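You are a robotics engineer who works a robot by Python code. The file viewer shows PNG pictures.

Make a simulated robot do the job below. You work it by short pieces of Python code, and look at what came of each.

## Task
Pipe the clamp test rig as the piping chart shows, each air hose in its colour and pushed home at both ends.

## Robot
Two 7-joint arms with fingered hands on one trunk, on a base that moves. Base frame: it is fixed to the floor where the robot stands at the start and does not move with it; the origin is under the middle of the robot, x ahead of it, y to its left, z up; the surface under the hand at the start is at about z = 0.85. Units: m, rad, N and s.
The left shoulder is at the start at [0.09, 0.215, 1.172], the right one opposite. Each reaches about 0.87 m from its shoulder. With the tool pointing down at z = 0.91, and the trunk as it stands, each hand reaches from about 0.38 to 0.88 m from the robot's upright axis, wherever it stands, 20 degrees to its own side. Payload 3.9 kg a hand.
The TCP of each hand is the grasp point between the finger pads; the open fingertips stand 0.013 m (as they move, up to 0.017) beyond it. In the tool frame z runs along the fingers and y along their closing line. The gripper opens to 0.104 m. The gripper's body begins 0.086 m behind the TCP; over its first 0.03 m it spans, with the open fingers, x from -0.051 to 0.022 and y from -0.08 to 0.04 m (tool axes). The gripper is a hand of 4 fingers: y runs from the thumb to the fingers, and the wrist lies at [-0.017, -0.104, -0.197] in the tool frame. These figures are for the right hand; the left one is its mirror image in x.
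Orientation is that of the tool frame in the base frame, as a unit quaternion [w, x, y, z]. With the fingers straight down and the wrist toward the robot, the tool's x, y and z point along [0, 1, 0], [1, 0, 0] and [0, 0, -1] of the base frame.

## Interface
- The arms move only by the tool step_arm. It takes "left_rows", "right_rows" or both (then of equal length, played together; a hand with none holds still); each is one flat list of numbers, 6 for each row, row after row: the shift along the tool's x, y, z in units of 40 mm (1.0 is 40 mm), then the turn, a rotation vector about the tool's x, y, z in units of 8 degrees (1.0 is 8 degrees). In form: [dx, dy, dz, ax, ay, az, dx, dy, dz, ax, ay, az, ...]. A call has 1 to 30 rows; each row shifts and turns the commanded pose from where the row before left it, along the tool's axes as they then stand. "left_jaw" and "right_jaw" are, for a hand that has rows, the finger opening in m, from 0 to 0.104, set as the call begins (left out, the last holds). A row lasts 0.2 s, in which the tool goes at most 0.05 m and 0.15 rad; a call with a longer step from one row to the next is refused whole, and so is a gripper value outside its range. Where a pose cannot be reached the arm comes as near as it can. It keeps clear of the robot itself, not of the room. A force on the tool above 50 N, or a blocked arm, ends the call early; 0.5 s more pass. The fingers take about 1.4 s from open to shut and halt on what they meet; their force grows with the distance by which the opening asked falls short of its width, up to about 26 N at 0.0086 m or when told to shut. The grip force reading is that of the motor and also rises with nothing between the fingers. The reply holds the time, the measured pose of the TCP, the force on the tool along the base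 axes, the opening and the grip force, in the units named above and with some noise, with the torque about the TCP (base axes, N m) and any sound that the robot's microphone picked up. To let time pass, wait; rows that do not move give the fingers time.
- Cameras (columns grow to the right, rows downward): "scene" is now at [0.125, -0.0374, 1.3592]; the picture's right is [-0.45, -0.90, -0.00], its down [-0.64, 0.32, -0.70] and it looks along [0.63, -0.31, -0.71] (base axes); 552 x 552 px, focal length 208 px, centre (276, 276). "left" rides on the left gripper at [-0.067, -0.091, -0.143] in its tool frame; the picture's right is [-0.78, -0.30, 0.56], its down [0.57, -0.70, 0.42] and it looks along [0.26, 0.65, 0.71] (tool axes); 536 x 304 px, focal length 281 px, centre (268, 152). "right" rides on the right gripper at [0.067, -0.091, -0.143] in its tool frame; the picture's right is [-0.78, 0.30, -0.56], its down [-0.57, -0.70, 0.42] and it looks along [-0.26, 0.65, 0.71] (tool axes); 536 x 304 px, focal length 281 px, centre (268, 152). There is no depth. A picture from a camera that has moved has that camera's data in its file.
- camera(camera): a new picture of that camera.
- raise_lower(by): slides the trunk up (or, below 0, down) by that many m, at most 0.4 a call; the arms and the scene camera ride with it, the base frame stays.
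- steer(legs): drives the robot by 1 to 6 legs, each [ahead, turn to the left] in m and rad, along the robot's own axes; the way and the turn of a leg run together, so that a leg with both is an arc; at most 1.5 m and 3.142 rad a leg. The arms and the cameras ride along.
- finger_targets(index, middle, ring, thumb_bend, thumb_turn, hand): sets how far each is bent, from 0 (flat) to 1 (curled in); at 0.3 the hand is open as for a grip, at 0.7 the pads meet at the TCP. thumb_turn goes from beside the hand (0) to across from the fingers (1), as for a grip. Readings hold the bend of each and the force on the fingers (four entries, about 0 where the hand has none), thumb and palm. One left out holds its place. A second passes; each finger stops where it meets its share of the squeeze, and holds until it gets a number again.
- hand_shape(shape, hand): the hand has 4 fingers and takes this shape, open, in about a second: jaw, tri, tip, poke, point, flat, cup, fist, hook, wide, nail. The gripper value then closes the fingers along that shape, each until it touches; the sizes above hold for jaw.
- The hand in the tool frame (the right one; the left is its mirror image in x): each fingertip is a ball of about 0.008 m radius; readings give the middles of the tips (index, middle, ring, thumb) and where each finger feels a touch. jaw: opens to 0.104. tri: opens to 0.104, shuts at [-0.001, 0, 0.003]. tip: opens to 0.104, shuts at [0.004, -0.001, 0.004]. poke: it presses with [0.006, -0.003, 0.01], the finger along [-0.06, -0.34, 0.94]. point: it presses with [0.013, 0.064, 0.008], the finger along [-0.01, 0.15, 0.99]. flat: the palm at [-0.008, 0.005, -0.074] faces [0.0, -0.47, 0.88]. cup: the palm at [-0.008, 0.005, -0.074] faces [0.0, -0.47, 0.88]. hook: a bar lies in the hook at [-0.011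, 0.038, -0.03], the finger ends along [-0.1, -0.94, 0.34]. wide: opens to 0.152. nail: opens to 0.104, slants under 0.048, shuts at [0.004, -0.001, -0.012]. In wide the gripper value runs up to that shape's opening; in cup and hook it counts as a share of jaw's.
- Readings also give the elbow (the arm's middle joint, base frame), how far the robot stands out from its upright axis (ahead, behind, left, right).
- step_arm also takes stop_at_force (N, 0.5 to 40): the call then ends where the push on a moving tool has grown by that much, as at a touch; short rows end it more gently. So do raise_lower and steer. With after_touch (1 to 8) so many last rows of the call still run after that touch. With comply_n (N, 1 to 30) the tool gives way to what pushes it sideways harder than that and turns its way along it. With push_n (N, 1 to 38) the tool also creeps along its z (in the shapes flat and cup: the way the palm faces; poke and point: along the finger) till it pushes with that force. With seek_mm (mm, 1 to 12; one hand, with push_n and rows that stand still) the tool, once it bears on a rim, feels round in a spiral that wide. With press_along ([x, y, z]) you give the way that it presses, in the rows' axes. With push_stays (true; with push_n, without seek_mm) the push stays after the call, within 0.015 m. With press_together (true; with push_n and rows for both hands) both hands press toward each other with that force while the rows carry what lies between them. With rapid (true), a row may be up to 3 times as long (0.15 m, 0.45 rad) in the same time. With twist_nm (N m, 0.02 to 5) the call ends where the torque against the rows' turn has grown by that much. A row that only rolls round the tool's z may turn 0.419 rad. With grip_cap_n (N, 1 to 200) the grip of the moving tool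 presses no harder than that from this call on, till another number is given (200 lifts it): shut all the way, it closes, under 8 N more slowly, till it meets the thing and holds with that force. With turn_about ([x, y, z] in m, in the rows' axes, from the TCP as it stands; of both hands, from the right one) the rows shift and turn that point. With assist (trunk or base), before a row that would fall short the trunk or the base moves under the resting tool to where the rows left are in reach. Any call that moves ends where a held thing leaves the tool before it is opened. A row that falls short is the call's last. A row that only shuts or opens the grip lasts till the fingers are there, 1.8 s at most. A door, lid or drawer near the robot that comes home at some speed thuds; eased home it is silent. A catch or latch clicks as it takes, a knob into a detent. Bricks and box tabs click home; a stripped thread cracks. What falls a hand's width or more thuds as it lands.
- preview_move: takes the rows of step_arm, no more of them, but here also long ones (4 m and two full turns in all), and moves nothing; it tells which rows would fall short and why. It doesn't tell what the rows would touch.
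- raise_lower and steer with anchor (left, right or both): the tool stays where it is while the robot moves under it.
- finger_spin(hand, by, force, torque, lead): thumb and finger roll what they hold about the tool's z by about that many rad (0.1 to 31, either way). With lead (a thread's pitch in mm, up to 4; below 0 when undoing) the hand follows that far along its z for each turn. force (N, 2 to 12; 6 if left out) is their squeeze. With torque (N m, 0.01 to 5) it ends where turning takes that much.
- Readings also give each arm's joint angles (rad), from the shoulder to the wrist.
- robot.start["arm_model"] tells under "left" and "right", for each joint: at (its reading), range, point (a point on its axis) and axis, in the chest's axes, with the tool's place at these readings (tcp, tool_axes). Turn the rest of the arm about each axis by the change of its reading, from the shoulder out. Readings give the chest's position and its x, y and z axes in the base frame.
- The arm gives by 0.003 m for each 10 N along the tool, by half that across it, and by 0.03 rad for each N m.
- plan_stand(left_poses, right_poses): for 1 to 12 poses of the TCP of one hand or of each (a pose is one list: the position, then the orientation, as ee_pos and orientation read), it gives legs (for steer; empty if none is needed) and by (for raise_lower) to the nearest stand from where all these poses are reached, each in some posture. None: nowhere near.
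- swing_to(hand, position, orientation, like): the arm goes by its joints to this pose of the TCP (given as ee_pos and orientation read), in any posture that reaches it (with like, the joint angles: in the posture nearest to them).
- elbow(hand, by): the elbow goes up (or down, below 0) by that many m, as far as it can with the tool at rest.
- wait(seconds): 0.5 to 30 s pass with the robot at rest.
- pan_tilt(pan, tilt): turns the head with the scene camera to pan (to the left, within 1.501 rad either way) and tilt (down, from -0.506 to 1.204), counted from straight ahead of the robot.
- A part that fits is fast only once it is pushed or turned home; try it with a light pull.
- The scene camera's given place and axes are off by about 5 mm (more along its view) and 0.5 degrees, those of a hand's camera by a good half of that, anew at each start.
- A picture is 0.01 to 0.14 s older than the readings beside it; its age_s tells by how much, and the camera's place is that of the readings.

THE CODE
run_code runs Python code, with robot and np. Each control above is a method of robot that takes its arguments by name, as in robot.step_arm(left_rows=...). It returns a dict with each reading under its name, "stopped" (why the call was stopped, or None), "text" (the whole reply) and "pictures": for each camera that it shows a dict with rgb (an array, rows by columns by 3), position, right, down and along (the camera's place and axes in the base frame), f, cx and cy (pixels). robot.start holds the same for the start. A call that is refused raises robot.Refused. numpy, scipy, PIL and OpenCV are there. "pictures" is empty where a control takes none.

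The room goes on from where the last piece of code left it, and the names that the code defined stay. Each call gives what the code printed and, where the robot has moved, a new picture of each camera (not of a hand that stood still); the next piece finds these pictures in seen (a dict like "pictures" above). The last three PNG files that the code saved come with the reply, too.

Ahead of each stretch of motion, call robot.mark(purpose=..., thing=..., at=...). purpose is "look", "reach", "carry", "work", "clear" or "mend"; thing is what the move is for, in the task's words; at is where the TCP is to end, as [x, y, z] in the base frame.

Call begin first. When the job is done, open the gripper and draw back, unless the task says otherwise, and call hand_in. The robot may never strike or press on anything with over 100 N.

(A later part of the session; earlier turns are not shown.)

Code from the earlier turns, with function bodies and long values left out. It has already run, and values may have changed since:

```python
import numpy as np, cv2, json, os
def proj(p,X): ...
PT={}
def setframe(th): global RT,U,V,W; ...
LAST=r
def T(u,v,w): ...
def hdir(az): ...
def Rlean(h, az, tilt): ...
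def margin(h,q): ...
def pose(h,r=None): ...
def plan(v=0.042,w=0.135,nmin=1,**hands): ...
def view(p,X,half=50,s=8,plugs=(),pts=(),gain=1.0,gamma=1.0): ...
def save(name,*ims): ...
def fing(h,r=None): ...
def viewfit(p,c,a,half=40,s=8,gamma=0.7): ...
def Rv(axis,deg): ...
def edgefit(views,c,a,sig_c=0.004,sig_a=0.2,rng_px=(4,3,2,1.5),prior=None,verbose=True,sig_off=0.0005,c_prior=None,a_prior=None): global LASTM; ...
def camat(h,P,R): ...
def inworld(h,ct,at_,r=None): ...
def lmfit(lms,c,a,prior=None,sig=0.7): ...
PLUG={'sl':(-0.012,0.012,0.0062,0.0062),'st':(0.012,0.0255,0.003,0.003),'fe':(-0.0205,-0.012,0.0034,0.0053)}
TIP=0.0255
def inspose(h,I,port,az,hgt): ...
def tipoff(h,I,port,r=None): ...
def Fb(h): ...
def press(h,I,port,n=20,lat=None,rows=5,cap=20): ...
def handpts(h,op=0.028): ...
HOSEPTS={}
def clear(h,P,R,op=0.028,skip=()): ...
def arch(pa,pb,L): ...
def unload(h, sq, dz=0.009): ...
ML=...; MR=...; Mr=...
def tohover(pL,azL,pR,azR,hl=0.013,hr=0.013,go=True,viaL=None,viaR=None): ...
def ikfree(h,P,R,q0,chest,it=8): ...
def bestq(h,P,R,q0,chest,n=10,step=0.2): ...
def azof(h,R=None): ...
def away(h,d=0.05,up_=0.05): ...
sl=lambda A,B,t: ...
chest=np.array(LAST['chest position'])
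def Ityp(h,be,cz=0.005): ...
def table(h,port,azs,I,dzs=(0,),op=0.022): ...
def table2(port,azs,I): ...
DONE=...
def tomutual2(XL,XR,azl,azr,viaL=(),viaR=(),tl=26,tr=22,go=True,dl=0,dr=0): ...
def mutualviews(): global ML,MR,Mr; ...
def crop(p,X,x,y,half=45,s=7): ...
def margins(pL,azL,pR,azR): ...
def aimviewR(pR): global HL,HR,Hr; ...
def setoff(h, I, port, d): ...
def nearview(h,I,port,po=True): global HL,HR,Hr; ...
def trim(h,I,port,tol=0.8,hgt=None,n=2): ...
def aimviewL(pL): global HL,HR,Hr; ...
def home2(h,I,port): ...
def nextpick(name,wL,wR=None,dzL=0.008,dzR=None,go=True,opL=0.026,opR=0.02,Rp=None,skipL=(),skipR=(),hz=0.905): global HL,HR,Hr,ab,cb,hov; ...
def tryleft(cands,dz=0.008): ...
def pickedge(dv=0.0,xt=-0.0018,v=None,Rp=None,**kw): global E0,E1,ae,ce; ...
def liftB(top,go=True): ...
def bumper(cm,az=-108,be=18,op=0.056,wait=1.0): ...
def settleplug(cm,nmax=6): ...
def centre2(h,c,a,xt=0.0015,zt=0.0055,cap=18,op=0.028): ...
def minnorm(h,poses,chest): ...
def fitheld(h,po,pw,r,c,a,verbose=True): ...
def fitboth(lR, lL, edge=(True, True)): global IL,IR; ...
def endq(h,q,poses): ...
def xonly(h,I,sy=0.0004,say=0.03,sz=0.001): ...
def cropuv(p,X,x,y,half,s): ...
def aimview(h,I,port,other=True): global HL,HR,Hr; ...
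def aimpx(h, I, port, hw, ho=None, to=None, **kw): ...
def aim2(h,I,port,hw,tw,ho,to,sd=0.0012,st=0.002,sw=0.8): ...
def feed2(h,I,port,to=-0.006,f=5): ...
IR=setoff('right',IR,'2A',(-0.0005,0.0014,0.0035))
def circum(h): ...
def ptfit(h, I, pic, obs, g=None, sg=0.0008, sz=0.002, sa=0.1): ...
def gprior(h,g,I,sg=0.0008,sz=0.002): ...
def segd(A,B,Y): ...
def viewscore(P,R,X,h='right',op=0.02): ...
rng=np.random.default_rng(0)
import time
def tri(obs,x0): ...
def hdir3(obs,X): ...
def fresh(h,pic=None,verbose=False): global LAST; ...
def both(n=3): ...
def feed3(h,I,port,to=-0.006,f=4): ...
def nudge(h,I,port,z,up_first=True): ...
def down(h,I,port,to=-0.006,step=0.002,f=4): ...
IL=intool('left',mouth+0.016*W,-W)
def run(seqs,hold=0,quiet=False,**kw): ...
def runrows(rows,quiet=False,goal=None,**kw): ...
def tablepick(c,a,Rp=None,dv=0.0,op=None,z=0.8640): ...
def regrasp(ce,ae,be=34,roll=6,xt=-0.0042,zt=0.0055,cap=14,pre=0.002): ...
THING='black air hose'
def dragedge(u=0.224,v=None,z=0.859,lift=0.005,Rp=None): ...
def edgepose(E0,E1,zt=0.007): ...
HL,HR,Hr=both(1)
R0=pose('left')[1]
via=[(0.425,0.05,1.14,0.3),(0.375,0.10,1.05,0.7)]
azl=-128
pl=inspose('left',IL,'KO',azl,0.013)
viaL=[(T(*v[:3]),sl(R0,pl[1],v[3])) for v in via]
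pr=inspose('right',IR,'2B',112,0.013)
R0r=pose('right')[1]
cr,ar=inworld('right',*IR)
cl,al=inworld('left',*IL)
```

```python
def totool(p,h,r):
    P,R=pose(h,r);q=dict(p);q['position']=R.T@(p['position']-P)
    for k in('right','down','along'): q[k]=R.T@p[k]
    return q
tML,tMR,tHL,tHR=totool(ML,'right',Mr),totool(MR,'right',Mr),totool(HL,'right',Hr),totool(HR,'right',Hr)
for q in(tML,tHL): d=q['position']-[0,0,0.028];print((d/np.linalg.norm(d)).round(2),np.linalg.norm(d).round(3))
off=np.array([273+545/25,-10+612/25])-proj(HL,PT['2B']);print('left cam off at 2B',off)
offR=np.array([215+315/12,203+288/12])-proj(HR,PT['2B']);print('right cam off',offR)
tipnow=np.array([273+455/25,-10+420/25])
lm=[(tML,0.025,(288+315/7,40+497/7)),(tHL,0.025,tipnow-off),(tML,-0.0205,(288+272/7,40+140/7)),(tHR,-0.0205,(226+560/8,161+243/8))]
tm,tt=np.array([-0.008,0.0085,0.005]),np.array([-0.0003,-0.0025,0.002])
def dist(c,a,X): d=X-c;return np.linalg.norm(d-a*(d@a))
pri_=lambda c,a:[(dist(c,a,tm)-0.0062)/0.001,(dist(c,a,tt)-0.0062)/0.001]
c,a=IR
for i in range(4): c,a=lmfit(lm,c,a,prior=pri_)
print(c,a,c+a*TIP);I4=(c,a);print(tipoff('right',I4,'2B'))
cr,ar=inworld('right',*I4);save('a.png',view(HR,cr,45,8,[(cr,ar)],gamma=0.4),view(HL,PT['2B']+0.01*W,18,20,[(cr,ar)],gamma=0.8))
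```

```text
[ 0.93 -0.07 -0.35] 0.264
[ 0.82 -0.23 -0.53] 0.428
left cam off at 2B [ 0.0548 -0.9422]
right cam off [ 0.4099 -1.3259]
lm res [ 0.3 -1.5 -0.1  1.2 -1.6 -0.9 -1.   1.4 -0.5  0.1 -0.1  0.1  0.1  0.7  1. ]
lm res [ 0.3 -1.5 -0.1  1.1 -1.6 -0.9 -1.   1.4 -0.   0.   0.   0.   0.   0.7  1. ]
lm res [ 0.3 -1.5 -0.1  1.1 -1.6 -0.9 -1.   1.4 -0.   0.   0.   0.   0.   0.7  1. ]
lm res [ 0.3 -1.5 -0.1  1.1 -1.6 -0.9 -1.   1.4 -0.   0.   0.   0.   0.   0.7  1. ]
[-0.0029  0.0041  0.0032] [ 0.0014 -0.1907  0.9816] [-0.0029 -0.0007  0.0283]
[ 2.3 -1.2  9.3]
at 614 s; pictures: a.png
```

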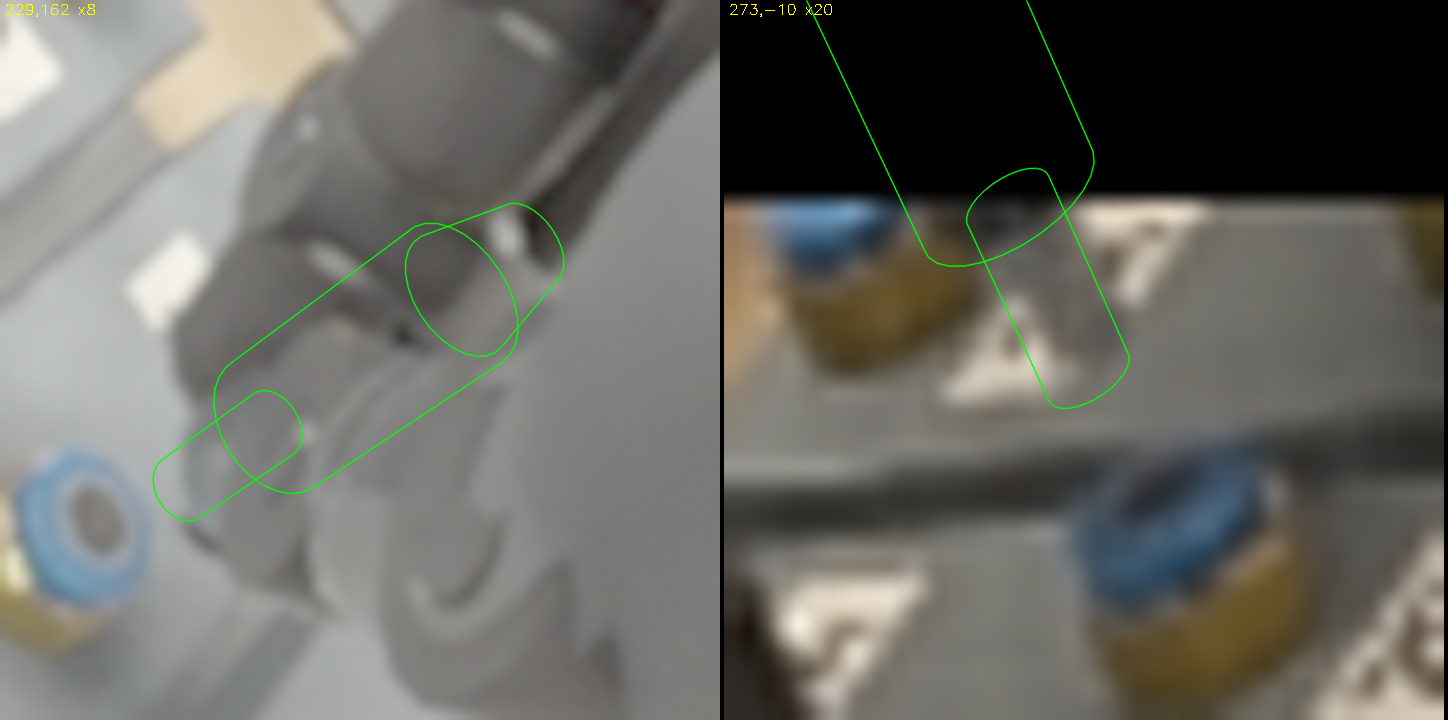

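```python
lm=[(tML,0.025,(288+315/7,40+497/7)),(tHL,0.025,tipnow-off),(tHR,-0.0205,(226+562/8,161+243/8))]
nk_=np.array((288+268/7,40+140/7))
pri_=lambda c,a:[(dist(c,a,tm)-0.0060)/0.001,(dist(c,a,tt)-0.0060)/0.001,min(proj(tHR,c+a*0.025)[0]-255.0,0)/0.5]+list((proj(tML,c-a*0.0205)-nk_)/[1.5,2.5])
for i in range(4): c,a=lmfit(lm,c,a,prior=pri_)
print(c,a,c+a*TIP,proj(tHR,c+a*0.025));I4=(c,a);print(tipoff('right',I4,'2B'))
cr,ar=inworld('right',*I4);print(ar@RT);cm_,am_=inworld('right',*I4,Mr)
save('a.png',view(HR,cr,45,6,[(cr,ar)],gamma=0.4),view(ML,cm_,40,7,[(cm_,am_)],gamma=0.6))
```

```text
lm res [-0.  -2.4 -0.1 -0.1 -0.9  0.9 -0.3  0.1  0.   0.1  0.  -0.3  2.1 -0.9 -0.8 -0.2]
lm res [-0.  -2.4 -0.1 -0.1 -0.9  0.9 -0.   0.   0.  -0.   0.  -0.3  2.1 -0.9 -0.8 -0.2]
lm res [-0.  -2.4 -0.1 -0.1 -0.9  0.9 -0.   0.   0.  -0.   0.  -0.3  2.1 -0.9 -0.8 -0.2]
lm res [-0.  -2.4 -0.1 -0.1 -0.9  0.9 -0.   0.   0.  -0.   0.  -0.3  2.1 -0.9 -0.8 -0.2]
[-0.004   0.0046  0.0034] [-0.0402 -0.195   0.98  ] [-0.005  -0.0004  0.0284] [254.5665 223.9425]
[ 3.5 -3.1  9.4]
[ 0.0308 -0.1057 -0.9939]
at 614 s; pictures: a.png
```

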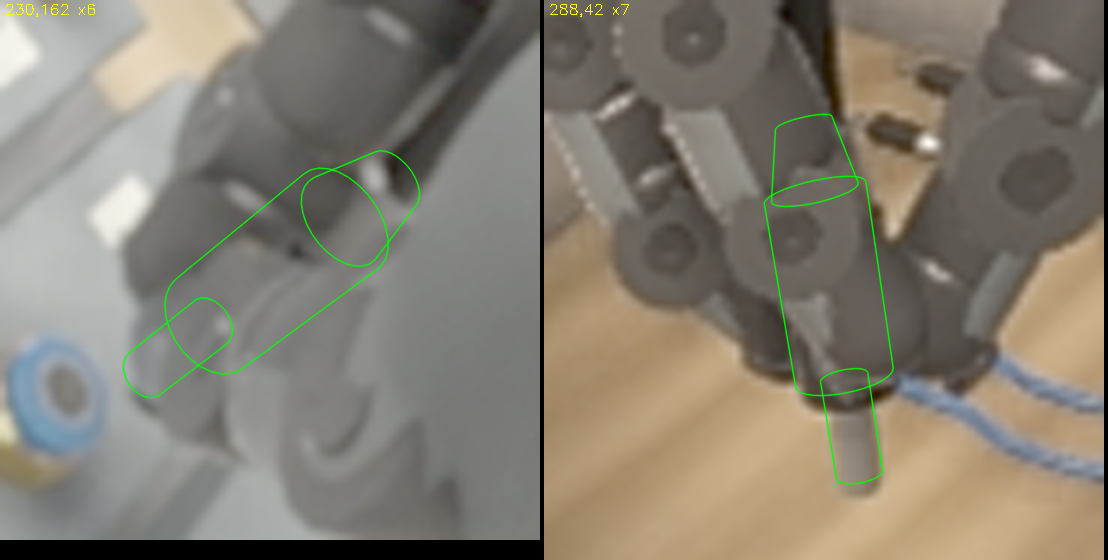

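```python
IR=I4
pr=inspose('right',IR,'2B',112,0.0035);pl=inspose('left',IL,'KO',-128,0.0075)
robot.mark(purpose="carry",thing=THING,at=[float(x) for x in pr[0]])
run(plan(right=[pr],left=[pl],v=0.006,w=0.06));fing('right')
def aimview2(h,I,port,z=0.003,hw=15,k=25):
    global HL,HR,Hr
    HL,HR,Hr=both(6);c,a=inworld(h,*I);pw,po=(HR,HL) if h=='right' else (HL,HR);print('tipoff',tipoff(h,I,port),'a',(a@RT).round(2))
    X=PT[port];tp=c+a*0.025
    for nm,p in(('own',pw),('other',po)):
        o=np.floor(proj(p,X))-hw;J=np.array([proj(p,X+e*1e-3)-proj(p,X) for e in(U,V,W)]).T
        print(nm,'port at',((proj(p,X)-o)*k).round(),'model tip at',((proj(p,tp)-o)*k).round(),'crop px/mm u,v,z',(J.T*k).round().tolist())
    save('a.png',view(pw,X,hw,k,gamma=0.7),view(po,X,hw,k,gamma=0.7))
    save('b.png',view(pw,c,45,6,[(c,a)],pts=[X],gamma=0.5),view(po,X+0.01*W,30,9,[(c,a)],pts=[X],gamma=0.6))
aimview2('right',IR,'2B')
```

```text
t 615.0 stopped None
  right pinch [ 0.5034 -0.1477  0.9361] F [0.2, -0.6, -0.7] open 0.0019 grip 17.8 q [0.393, 0.698, -1.0, 1.888, 0.274, -0.721, 0.634]
  left pinch [0.3505 0.1054 0.9451] F [0.2, -0.7, 0.4] open 0.0034 grip 18.5 q [-0.548, 1.365, -0.201, 2.309, -2.328, 0.445, -2.73]
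  > left joints allow a turn about the tool's z of: [0.175, -0.524]
  > right joints allow a turn about the tool's z of: [1.571, -0.698]
  err right [ 0.3 -0.7  0.2] mm 0.22 deg
  err left [ 0.2  0.2 -0.6] mm 0.21 deg
   right_bend [0.73, 0.66, 1.0, 0.68, 1.0]
   right_finger forces [0.3, 13.7, 0.0, 0.1, 15.7, 0.1]
   right_fingertips [[0.0073, -0.0006, 0.0008], [-0.0112, 0.011, 0.0049], [-0.0301, -0.0054, -0.0641], [0.0009, -0.0083, 0.0009]]
   right_touch [None, [-0.0076, 0.0081, 0.0044], None, [-0.0003, -0.0027, 0.0013]]
   right_wrist_torque [0.01, -0.02, 0.0]
tipoff [ 0.4 -0.6  3.7] a [ 0.  0. -1.]
own port at [389. 378.] model tip at [489. 324.] crop px/mm u,v,z [[18.0, -20.0], [-23.0, -27.0], [19.0, -15.0]]
other port at [395. 375.] model tip at [366. 299.] crop px/mm u,v,z [[-15.0, 2.0], [-9.0, 12.0], [-7.0, -17.0]]
at 615 s; pictures: scene, right, left, a.png, b.png
```

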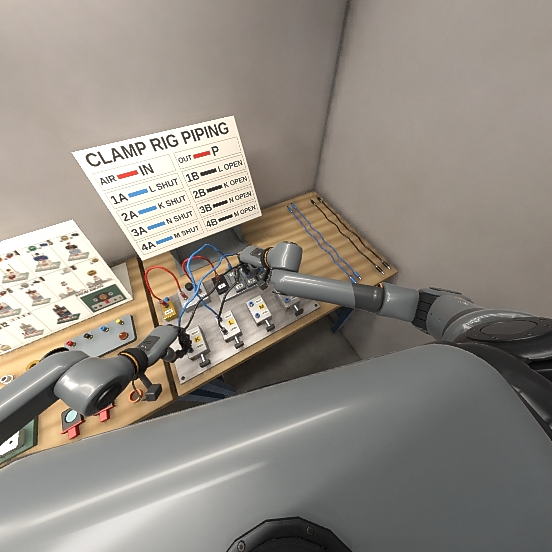

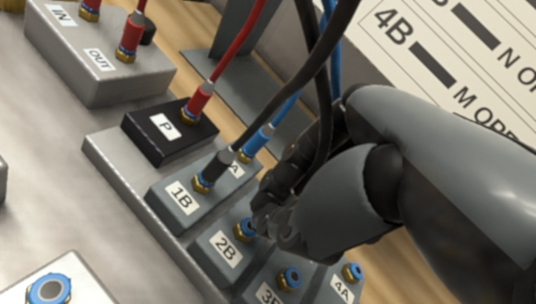

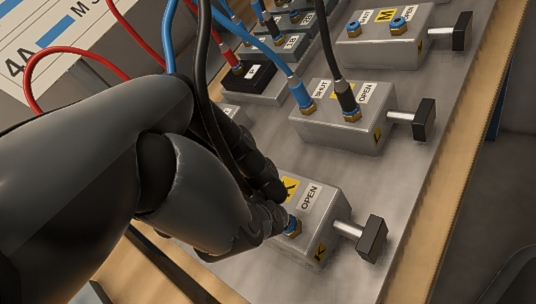

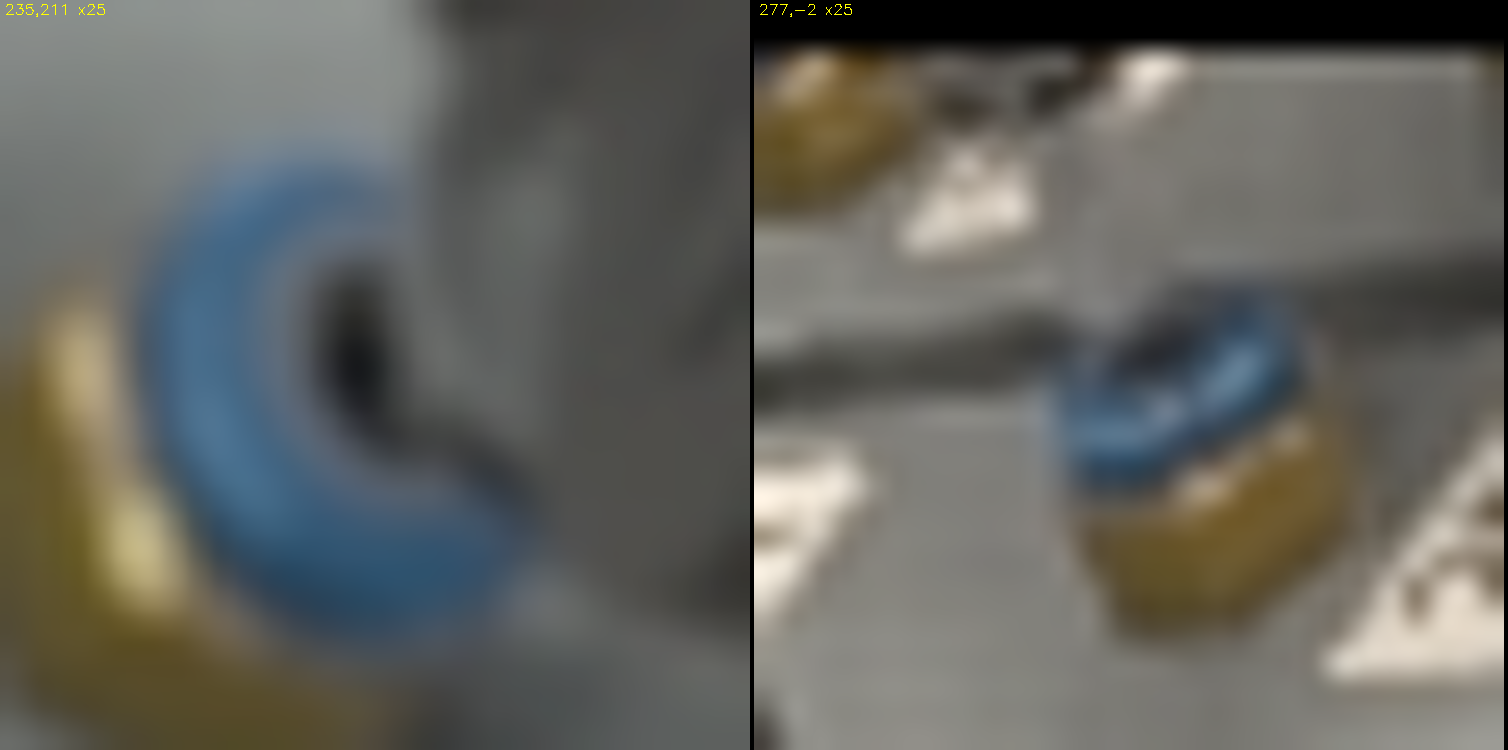

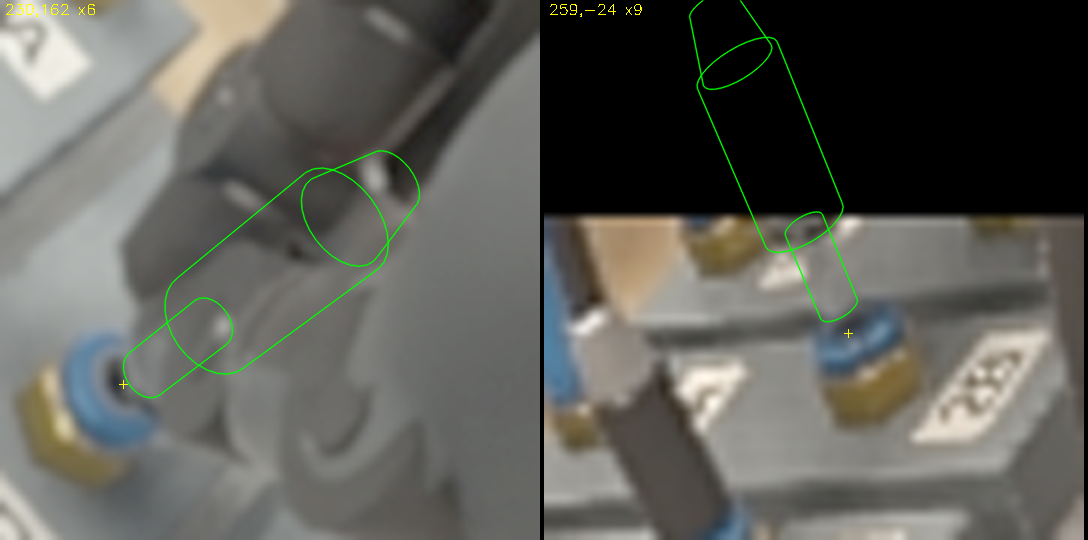

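```python
def feed4(h,I,port,to=-0.0055,f=4,step=0.002):
    o=tipoff(h,I,port)*1e-3;lat=T(-o[0],-o[1],0);R=pose(h)[1]
    z1=max(min(o[2],0.0025),o[2]-0.005)   # the side correction is finished above the collar
    n=max(2,int(round((z1-to)/step)));dz=(to-z1)/n
    rows=list(R.T@(lat+(z1-o[2])*W)/0.04)+[0]*3+(list(R.T@(dz*W)/0.04)+[0]*3)*n
    r=runrows({h:rows},quiet=True,stop_at_force=f);o=tipoff(h,I,port);print(h,'feed',o,Fb(h),(r['stopped'] or '')[:22]);return o[2]<-2.3
def pushhome(h,I,port,n=24,tries=2,rows=7,cap=20):
    for i in range(tries):
        F=Fb(h);lat=T(F[0],F[1],0)*(0.00025 if np.hypot(F[0],F[1])>2.5 else 0)
        z0=tipoff(h,I,port)[2];ok=press(h,I,port,n,lat=lat,rows=rows,cap=cap);fresh(h)
        if ok: DONE.add(port);return True
        if tipoff(h,I,port)[2]<-15.5 or Fb(h)[2]<n-6: break
    fing(h);return False
IR=setoff('right',IR,'2B',(0.0010,-0.0006,0.0029))
robot.mark(purpose="work",thing=THING,at=[float(x) for x in pose('right')[0]-0.0165*W])
ok=feed4('right',IR,'2B')
if ok: print(pushhome('right',IR,'2B'))
aimview2('right',IR,'2B')
```

```text
right feed [-1.2 -0.4 -5.2] [-0.3  1.1  3.3] 
t 618.0 stopped None
  right pinch [ 0.5022 -0.1474  0.9181] F [-2.3, -2.6, 22.1] open 0.0025 grip 19.7 q [0.363, 0.665, -1.005, 1.827, 0.227, -0.661, 0.627]
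  > right joints allow a turn about the tool's z of: [1.571, -0.524]
  > heard: snap
press [  1.5  -0.4 -15.8] [-2.9 -1.9 22.1]
True
tipoff [  1.2   1.4 -16.5] a [ 0.02  0.   -1.  ]
own port at [378. 377.] model tip at [ 35. 574.] crop px/mm u,v,z [[17.0, -19.0], [-25.0, -28.0], [22.0, -17.0]]
other port at [380. 380.] model tip at [459. 653.] crop px/mm u,v,z [[-15.0, 2.0], [-9.0, 12.0], [-7.0, -16.0]]
at 618 s; pictures: scene, right, a.png, b.png
```

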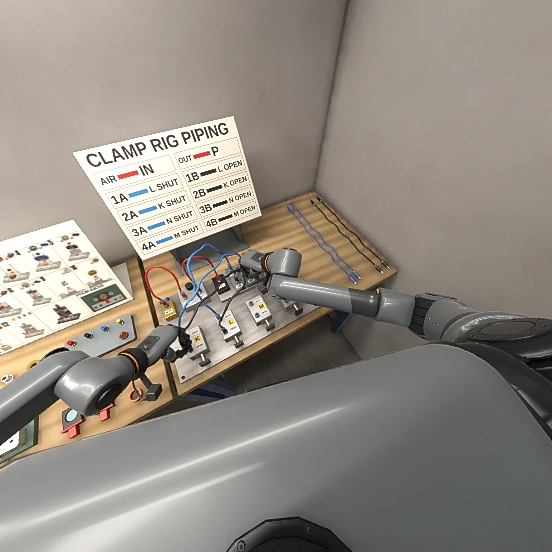

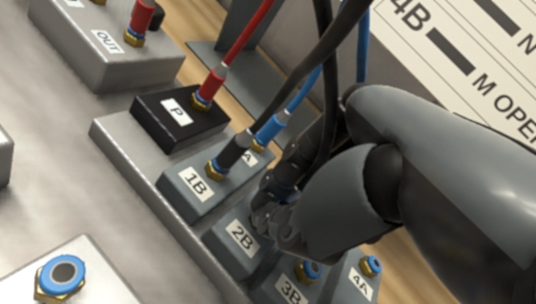

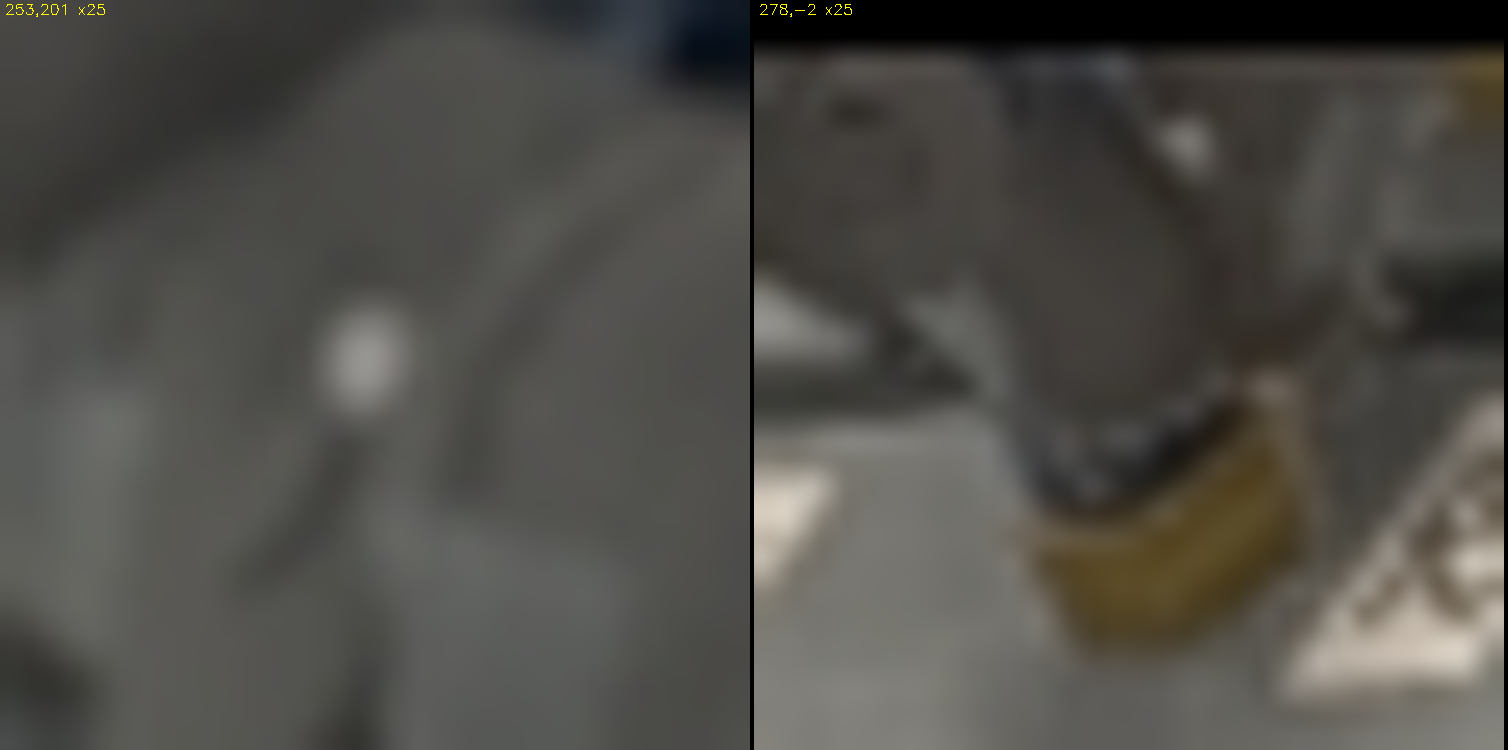

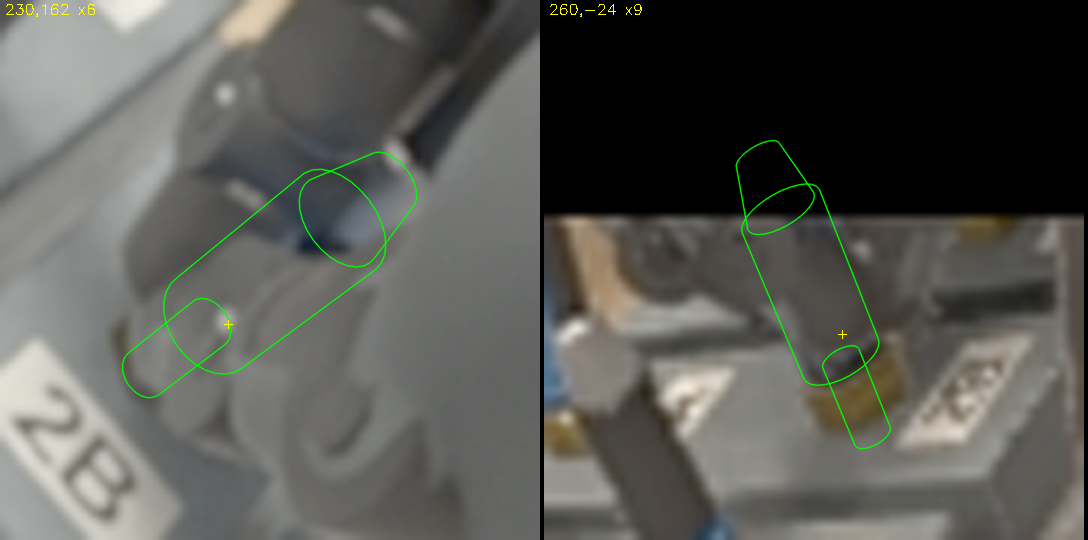

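```python
cm_,am_=inworld('left',*IL,Mr)
save('a.png',view(MR,cm_,32,16,gamma=0.5))
cl,al=inworld('left',*IL);print(tipoff('left',IL,'KO'))
save('b.png',view(HL,cl-0.018*al,20,16,gamma=0.4),view(HL,PT['KO'],20,16,pts=[PT['KO']],gamma=0.7))
for t in(-0.0205,-0.012,0.012,0.025): print(t,((proj(MR,cm_+am_*t)-(np.floor(proj(MR,cm_))-32))*16).round())
print(((proj(HL,cl-0.0205*al)-(np.floor(proj(HL,cl-0.018*al))-20))*16).round(),circum('left'),PLUG)
```

```text
[-0.4  0.7  7.5]
-0.0205 [473.  91.]
-0.012 [491. 276.]
0.012 [537. 754.]
0.025 [560. 989.]
[287. 303.] (array([0.0042, 0.0008, 0.003 ]), np.float64(0.007088953618535587)) {'sl': (-0.012, 0.012, 0.0062, 0.0062), 'st': (0.012, 0.0255, 0.003, 0.003), 'fe': (-0.0205, -0.012, 0.0034, 0.0053)}
at 618 s; pictures: a.png, b.png
```

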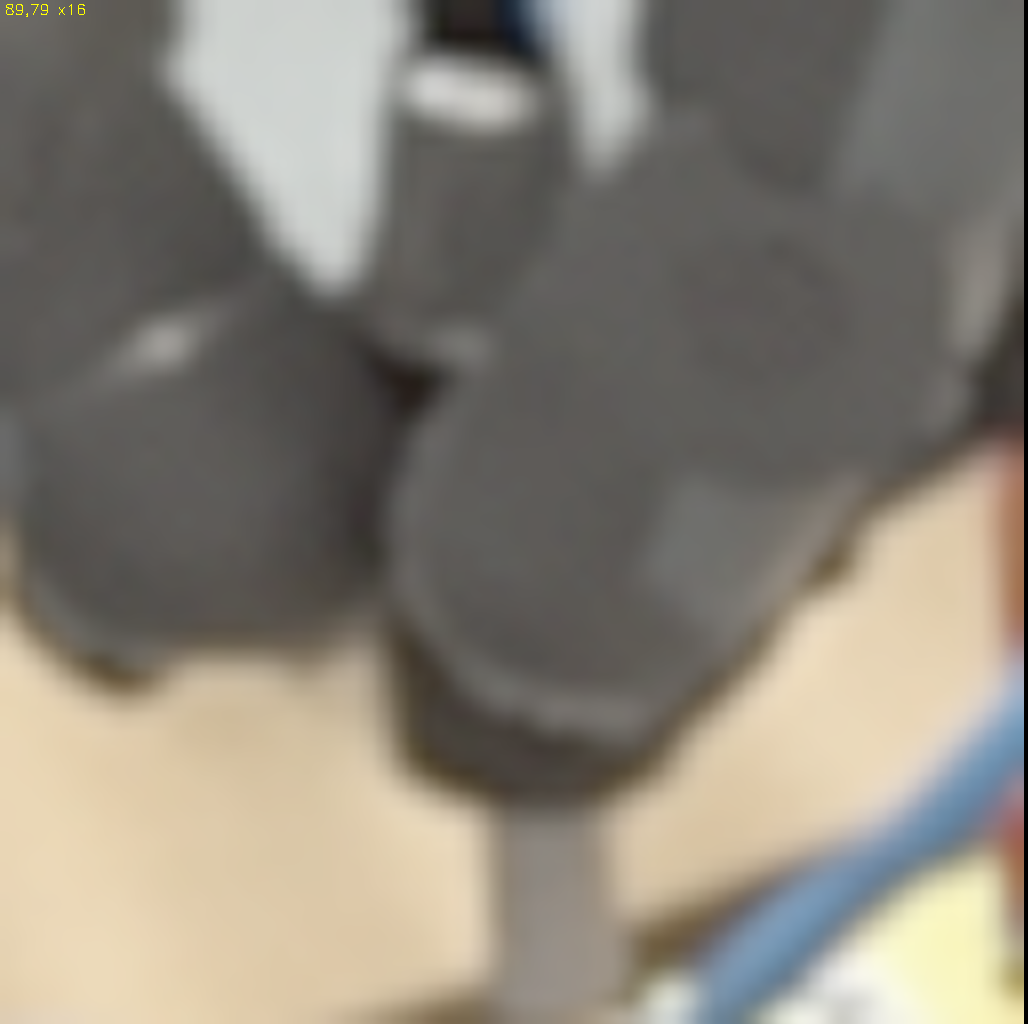

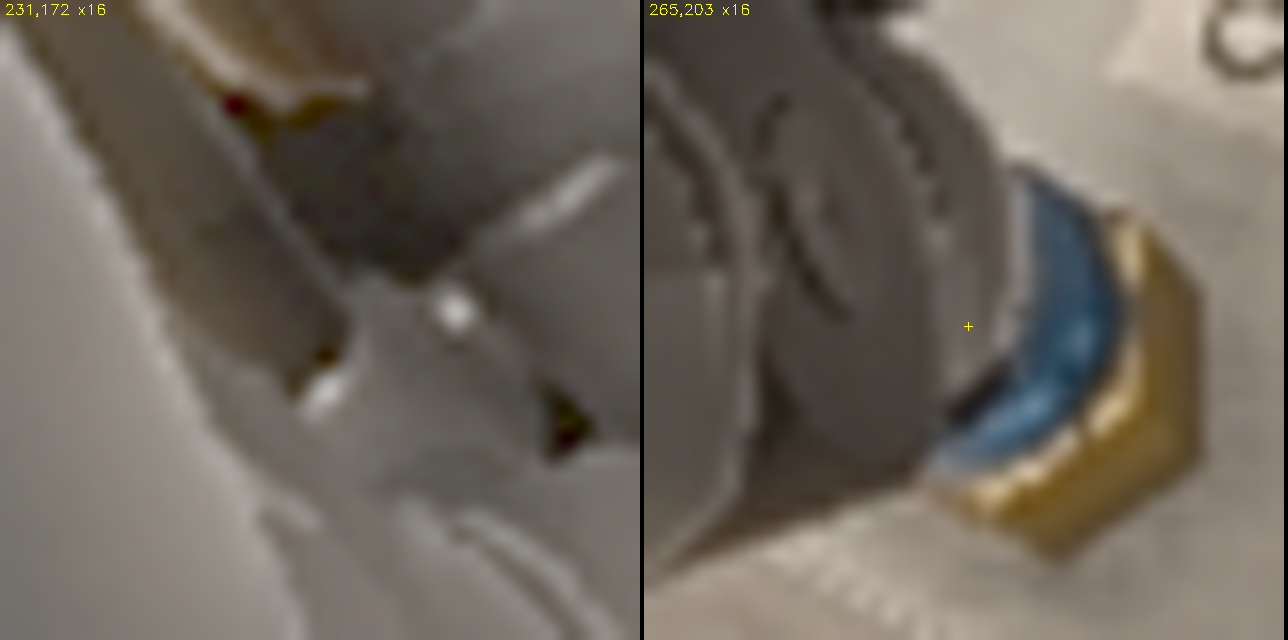

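```python
tMR_,tHL_=totool(MR,'left',Mr),totool(HL,'left',Hr);g=circum('left')[0]
nkM=np.array([89+475/16,79+72/16]);tpM=np.array([89+560/16,79+992/16])
def pri_(c,a):
    n_,t_=proj(tMR_,c-0.0205*a),proj(tMR_,c+0.025*a)
    return list(((n_+t_)/2-(nkM+tpM)/2)/1.0)+list(((t_-n_)-(tpM-nkM))/[0.5,0.9])+list((c+a*(g[2]-c[2])/a[2]-g)[:2]/[0.0007,0.0012])
c,a=IL
for i in range(3): c,a=lmfit([(tHL_,-0.0205,(231+280/16,172+325/16))],c,a,prior=pri_)
print(c,a,c+a*TIP,IL[0]+IL[1]*TIP);I4=(c,a)
d=aim2('left',I4,'KO',(300+(975-968)*0.75,300+(310-326)*0.75),None,None,None,sd=0.001,st=1e-5) if False else None
# hole offset in the own camera, from the earlier picture where the hole was still visible
J=np.array([proj(HL,PT['KO']+e*1e-3)-proj(HL,PT['KO']) for e in(U,V)]).T;ps=np.linalg.solve(J,[1.0,-1.3]);print('port shift',ps,tipoff('left',I4,'KO'))
IL=setoff('left',I4,'KO',(tipoff('left',I4,'KO')-np.r_[ps,0])*1e-3);print(tipoff('left',IL,'KO'))
robot.mark(purpose="work",thing=THING,at=[float(x) for x in pose('left')[0]-0.021*W])
ok=feed4('left',IL,'KO',f=3)
if ok: print(pushhome('left',IL,'KO'))
HL,HR,Hr=both(3);fing('left');save('a.png',view(HL,PT['KO']+0.01*W,40,8,gamma=0.5))
```

```text
lm res [-0.5 -0.2  0.  -0.1 -0.   0.1  0.  -0.8  0.6  0.1 -0.5 -0.2  0.7]
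lm res [-0.5 -0.2 -0.  -0.  -0.  -0.   0.  -0.8  0.6  0.1 -0.5 -0.2  0.7]
lm res [-0.5 -0.2 -0.  -0.  -0.  -0.   0.  -0.8  0.6  0.1 -0.5 -0.2  0.7]
[0.0041 0.0016 0.0033] [ 0.1276 -0.0585  0.9901] [0.0073 0.0001 0.0286] [0.0081 0.0005 0.0284]
port shift [-0.2066 -1.1509] [-1.2  0.4  7.5]
[-1.   1.5  7.5]
left feed [ 0.1 -0.3  4.4] [-0.1 -0.5 -0.4] stopped in row 3 (left
   left_bend [0.71, 0.68, 1.0, 0.67, 1.0]
   left_finger forces [7.7, 12.5, 0.0, 0.0, 15.4, 0.0]
   left_fingertips [[-0.0072, 0.0034, 0.0038], [0.0113, 0.0099, 0.005], [0.0297, -0.0033, -0.0642], [-0.0003, -0.0097, 0.0028]]
   left_touch [[-0.0019, 0.0025, 0.0021], [0.0079, 0.0058, 0.0033], None, [0.0016, -0.0055, 0.0021]]
   left_wrist_torque [0.02, 0.0, 0.02]
at 619 s; pictures: scene, left, a.png
```

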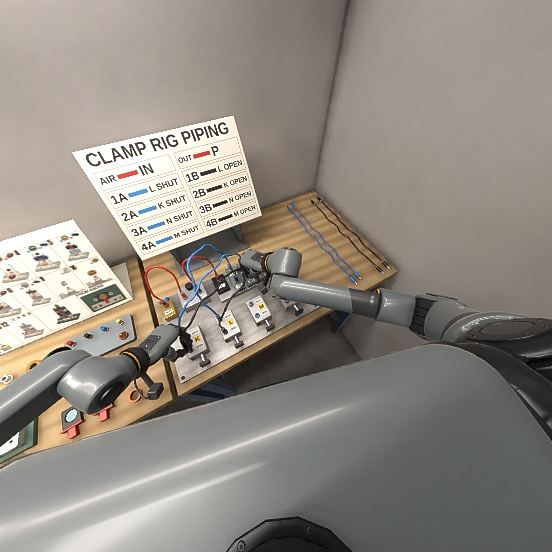

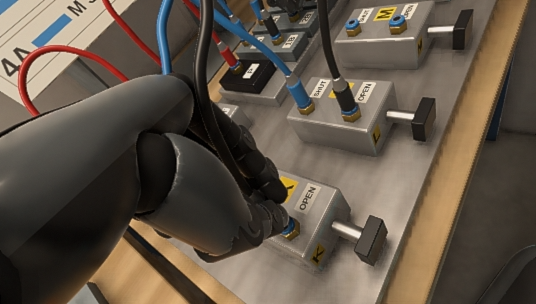

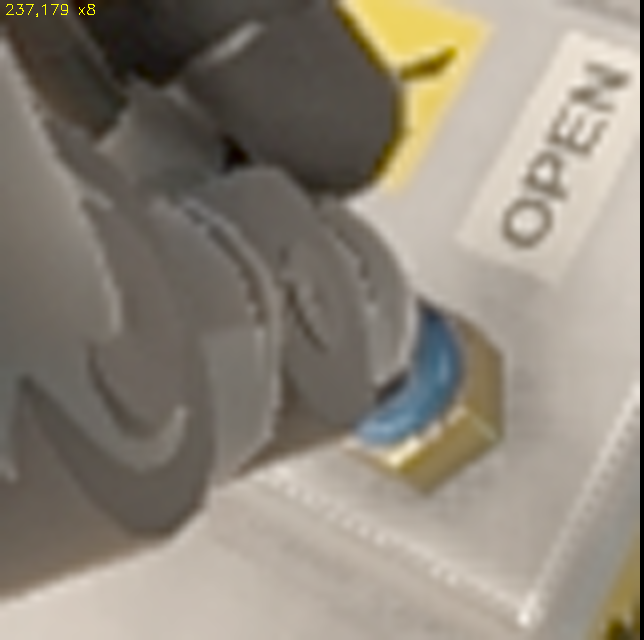

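```python
HOSEPTS['2B-KO']=arch('2B','KO',0.47)
def viewscore(P,R,X,h='right',op=0.02,skip=()):
    cam=camat(h,P,R);uv=[proj(cam,x) for x in X];o=cam['position']
    if any((x-o)@cam['along']<0.1 for x in X): return None
    if any(not(14<u[0]<522 and 14<u[1]<290) for u in uv): return None
    N,S=HP[h];Y=P+S[:,:3]@R.T
    occ=min((segd(o,x,Y)-S[:,3]).min() for x in X)
    hs=min(segd(o,x+(o-x)*0.15,H).min()-0.006 for x in X for kk,H in HOSEPTS.items() if kk not in skip)
    return occ,hs,uv
HP={}
for h in('left','right'):
    N,S=handpts(h,0.02);k=np.array([n!='camera' for n in N]);HP[h]=(N,S[k])
X=[PT['KO'],PT['KO']+0.04*W];cands=[];q0=np.array(LAST['right_joint angles']);t0=time.time()
for i in range(40000):
    az=rng.uniform(115,165);ti=rng.uniform(5,40);ro=rng.uniform(-35,0)
    R=Rv(hdir(az),ro)@Rlean('right',az,ti);P=T(rng.uniform(0.36,0.46),rng.uniform(-0.2,-0.05),rng.uniform(0.96,1.03))
    o=camat('right',P,R)['position'];d=(o-PT['KO'])@RT;dist=np.linalg.norm(d);el=np.rad2deg(np.arcsin(d[2]/dist));a_=np.rad2deg(np.arctan2(d[1],d[0]))
    if dist>0.40 or el>30 or not(-108<a_<-95): continue
    s=viewscore(P,R,X,skip=('2B-KO',))
    if s is None or s[0]<0.006 or s[1]<0.005: continue
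    cl=clear('right',P,R,0.02)[0]
    if cl[0]<32: continue
    cands.append((dist+0.001*(az-115),az,ti,ro,P,R,el,a_,cl,s,dist))
cands.sort(key=lambda c:c[0]);print(len(cands))
for c_ in cands[:14]:
    q=bestq('right',c_[4],c_[5],q0,chest,3,0.15)
    print(round(c_[10],3),np.round(c_[1:4]),(c_[4]@RT).round(3),round(c_[6]),round(c_[7]),c_[8],np.round(c_[9][2][0]),round(c_[9][1]*1e3),None if q is None else round(float(margin('right',q)),2))
```

```text
1847
0.308 [116.  38. -35.] [ 0.412 -0.063  0.968] 25 -106 (36, '2B-KO', 'ring') [ 81. 205.] 24 0.65
0.314 [120.  23. -27.] [ 0.41  -0.086  0.968] 29 -107 (35, 'MS', 'thumb') [ 56. 147.] 28 0.5
0.318 [119.  16. -25.] [ 0.414 -0.109  0.969] 30 -108 (33, 'MS', 'thumb') [ 16. 108.] 29 0.45
0.32 [117.  40. -32.] [ 0.411 -0.072  0.962] 24 -104 (36, '2B-KO', 'ring') [ 88. 198.] 20 0.65
0.318 [121.  38. -30.] [ 0.4   -0.064  0.96 ] 25 -105 (35, '1A-LS', 'index') [115. 185.] 22 0.61
0.327 [118.  33. -29.] [ 0.399 -0.074  0.983] 30 -108 (38, '2B-KO', 'middle') [ 93. 194.] 28 0.48
0.325 [122.  26. -30.] [ 0.405 -0.081  0.981] 29 -107 (35, '2B-KO', 'middle') [ 75. 170.] 28 0.48
0.328 [120.  35. -35.] [ 0.396 -0.074  0.974] 24 -107 (46, '1A-LS', 'index') [101. 194.] 27 0.58
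0.33 [119.  28. -32.] [ 0.405 -0.095  0.97 ] 25 -107 (35, 'MS', 'thumb') [ 64. 164.] 27 0.54
0.329 [121.  39. -30.] [ 0.397 -0.067  0.974] 27 -105 (38, '1A-LS', 'index') [120. 198.] 23 0.56
0.323 [128.  19. -34.] [ 0.409 -0.089  0.969] 24 -107 (33, 'MS', 'thumb') [ 72. 140.] 27 0.56
0.335 [117.  25. -35.] [ 0.417 -0.107  0.987] 27 -107 (34, '2B-KO', 'middle') [ 20. 171.] 27 0.52
0.325 [127.  10. -31.] [ 0.426 -0.117  0.967] 24 -106 (32, 'MS', 'thumb') [18. 84.] 25 0.54
0.331 [122.  31. -29.] [ 0.408 -0.084  0.972] 27 -104 (37, '2B-KO', 'middle') [ 87. 172.] 22 0.53
at 619 s; pictures: none, as the robot has not moved
```

```python
Rw=Rv(hdir(120),-31)@Rlean('right',120,30);Pw=T(0.405,-0.09,0.975);print(viewscore(Pw,Rw,X,skip=('2B-KO',)))
p0,R0=pose('right')
wR=away('right',0.04,0.055)+[(T(0.44,-0.17,0.995),sl(R0,Rw,0.55)),(Pw,Rw)]
sq=plan(right=wR);print([clear('right',P,R,0.02,('2B','2B-KO'))[0] for P,R in sq['right']])
rows={'right':unload('right',sq['right'],0.008)}
r=robot.preview_move(right_rows=[float(v) for v in rows['right']]);print(len(rows['right'])//6,r['text'].split('\n')[0])
if 'every row' in r['text']:
    robot.mark(purpose="look",thing=THING,at=[float(x) for x in Pw])
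    runrows(rows,goal={'right':(Pw,Rw)},right_jaw=0.02)
    aimview2('left',IL,'KO',hw=18,k=20)
```

```text
(np.float64(0.04512752369292981), np.float64(0.025643102881644744), [array([ 75.9974, 173.9207]), array([ 77.23  , 135.3697])])
[(18, 'manifold', 'thumb'), (18, '2A-KS', 'index'), (31, '2A-KS', 'index'), (48, '1B-LO', 'index'), (53, '1B-LO', 'index'), (57, '1B-LO', 'index'), (50, 'MS', 'thumb'), (41, 'MS', 'thumb'), (41, 'MS', 'thumb')]
10 every row is in reach
t 621.4 stopped None
  right pinch [ 0.4026 -0.0855  0.98  ] F [0.1, -0.1, -1.1] open 0.0188 grip 0.0 q [0.445, 1.035, -1.243, 2.098, 0.904, 0.035, 0.307]
  > right joints allow a turn about the tool's z of: [1.571, -4.189]
  err right [ 1.3 -0.3  6. ] mm 0.27 deg
tipoff [ 1.6 -0.2  3.3] a [-0.02 -0.03 -1.  ]
own port at [373. 376.] model tip at [295. 314.] crop px/mm u,v,z [[-22.0, -11.0], [-14.0, 25.0], [-11.0, -11.0]]
other port at [364. 370.] model tip at [406. 297.] crop px/mm u,v,z [[24.0, -3.0], [-7.0, -9.0], [1.0, -18.0]]
at 621 s; pictures: scene, right, a.png, b.png
```

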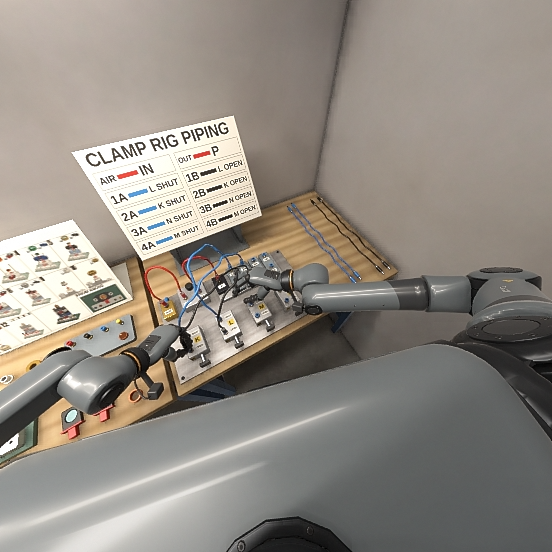

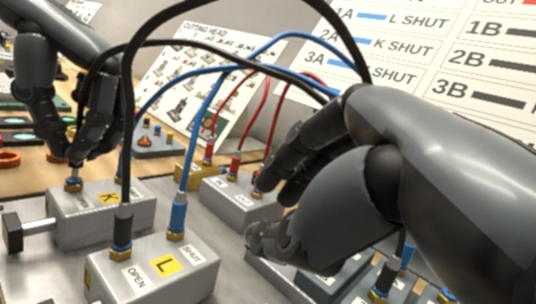

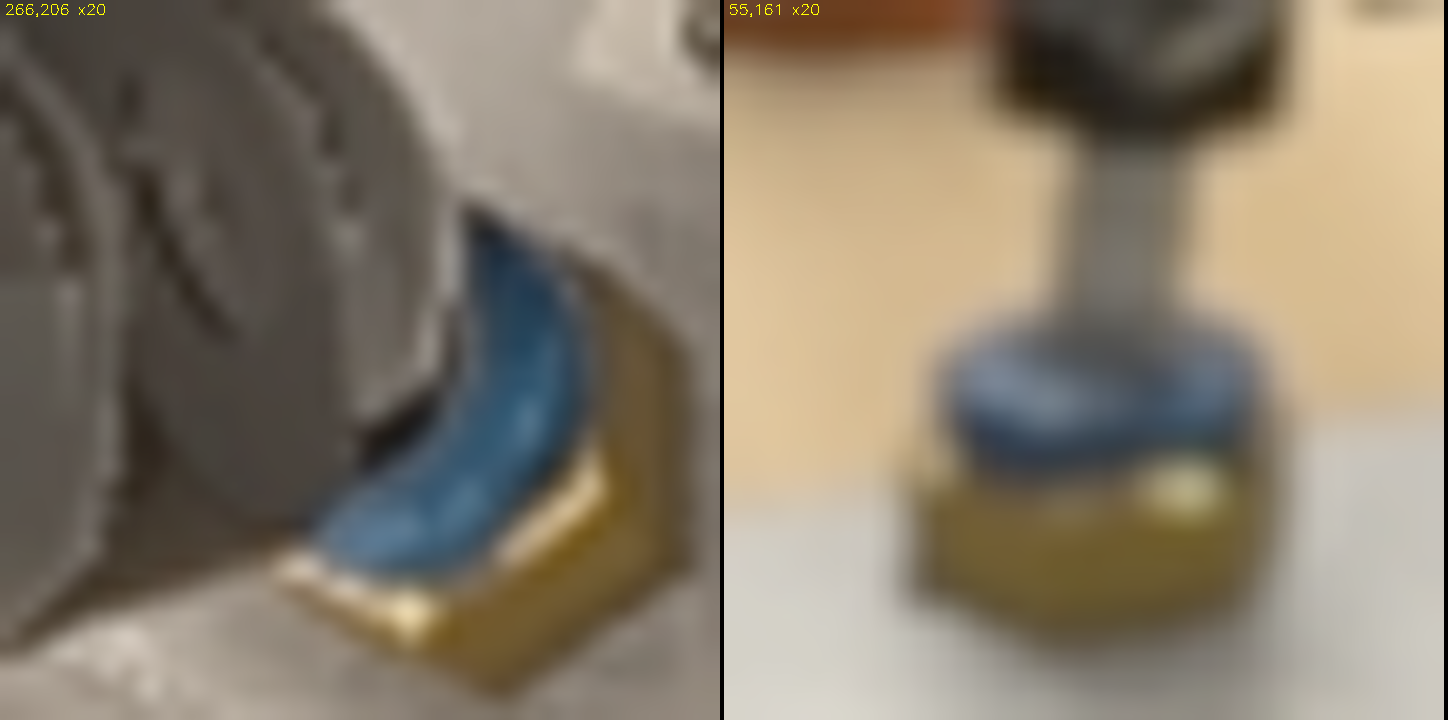

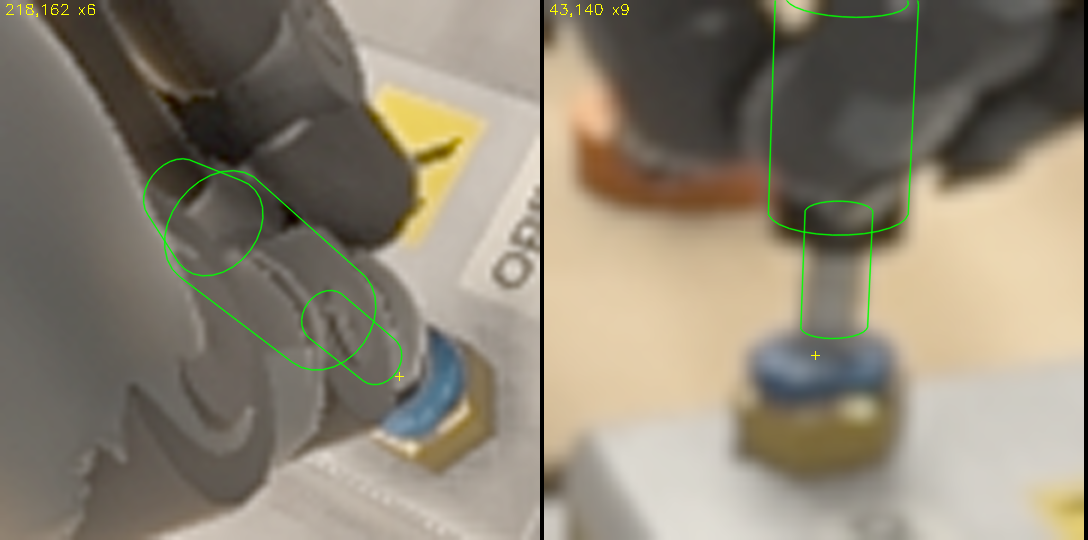

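```python
print(Fb('left'),LAST['left_wrist_torque'])
cl,al=inworld('left',*IL)
save('a.png',view(HR,PT['KO']+0.003*W,14,36,gamma=1.0))
c,a=edgefit([(HR,['sl','st','front','fe','neck'],[],1)],cl-0.002*W,al,sig_c=0.003,sig_a=0.04,sig_off=1e-5,rng_px=(3,2,1.5))
print(((c+a*TIP-PT['KO'])@RT*1e3).round(1),(a@RT).round(2))
save('b.png',viewfit(HR,c,a,36,12))
```

```text
[0.5 0.6 0.1] [-0.01, -0.01, 0.02]
fit n 51 rms 0.86 sd mm [0.7 2.3 1.1] deg [1.9 0.9] off [[-0.0, 0.0, -0.1]]
[1.1 0.8 0.8] [-0.07 -0.01 -1.  ]
at 621 s; pictures: a.png, b.png
```

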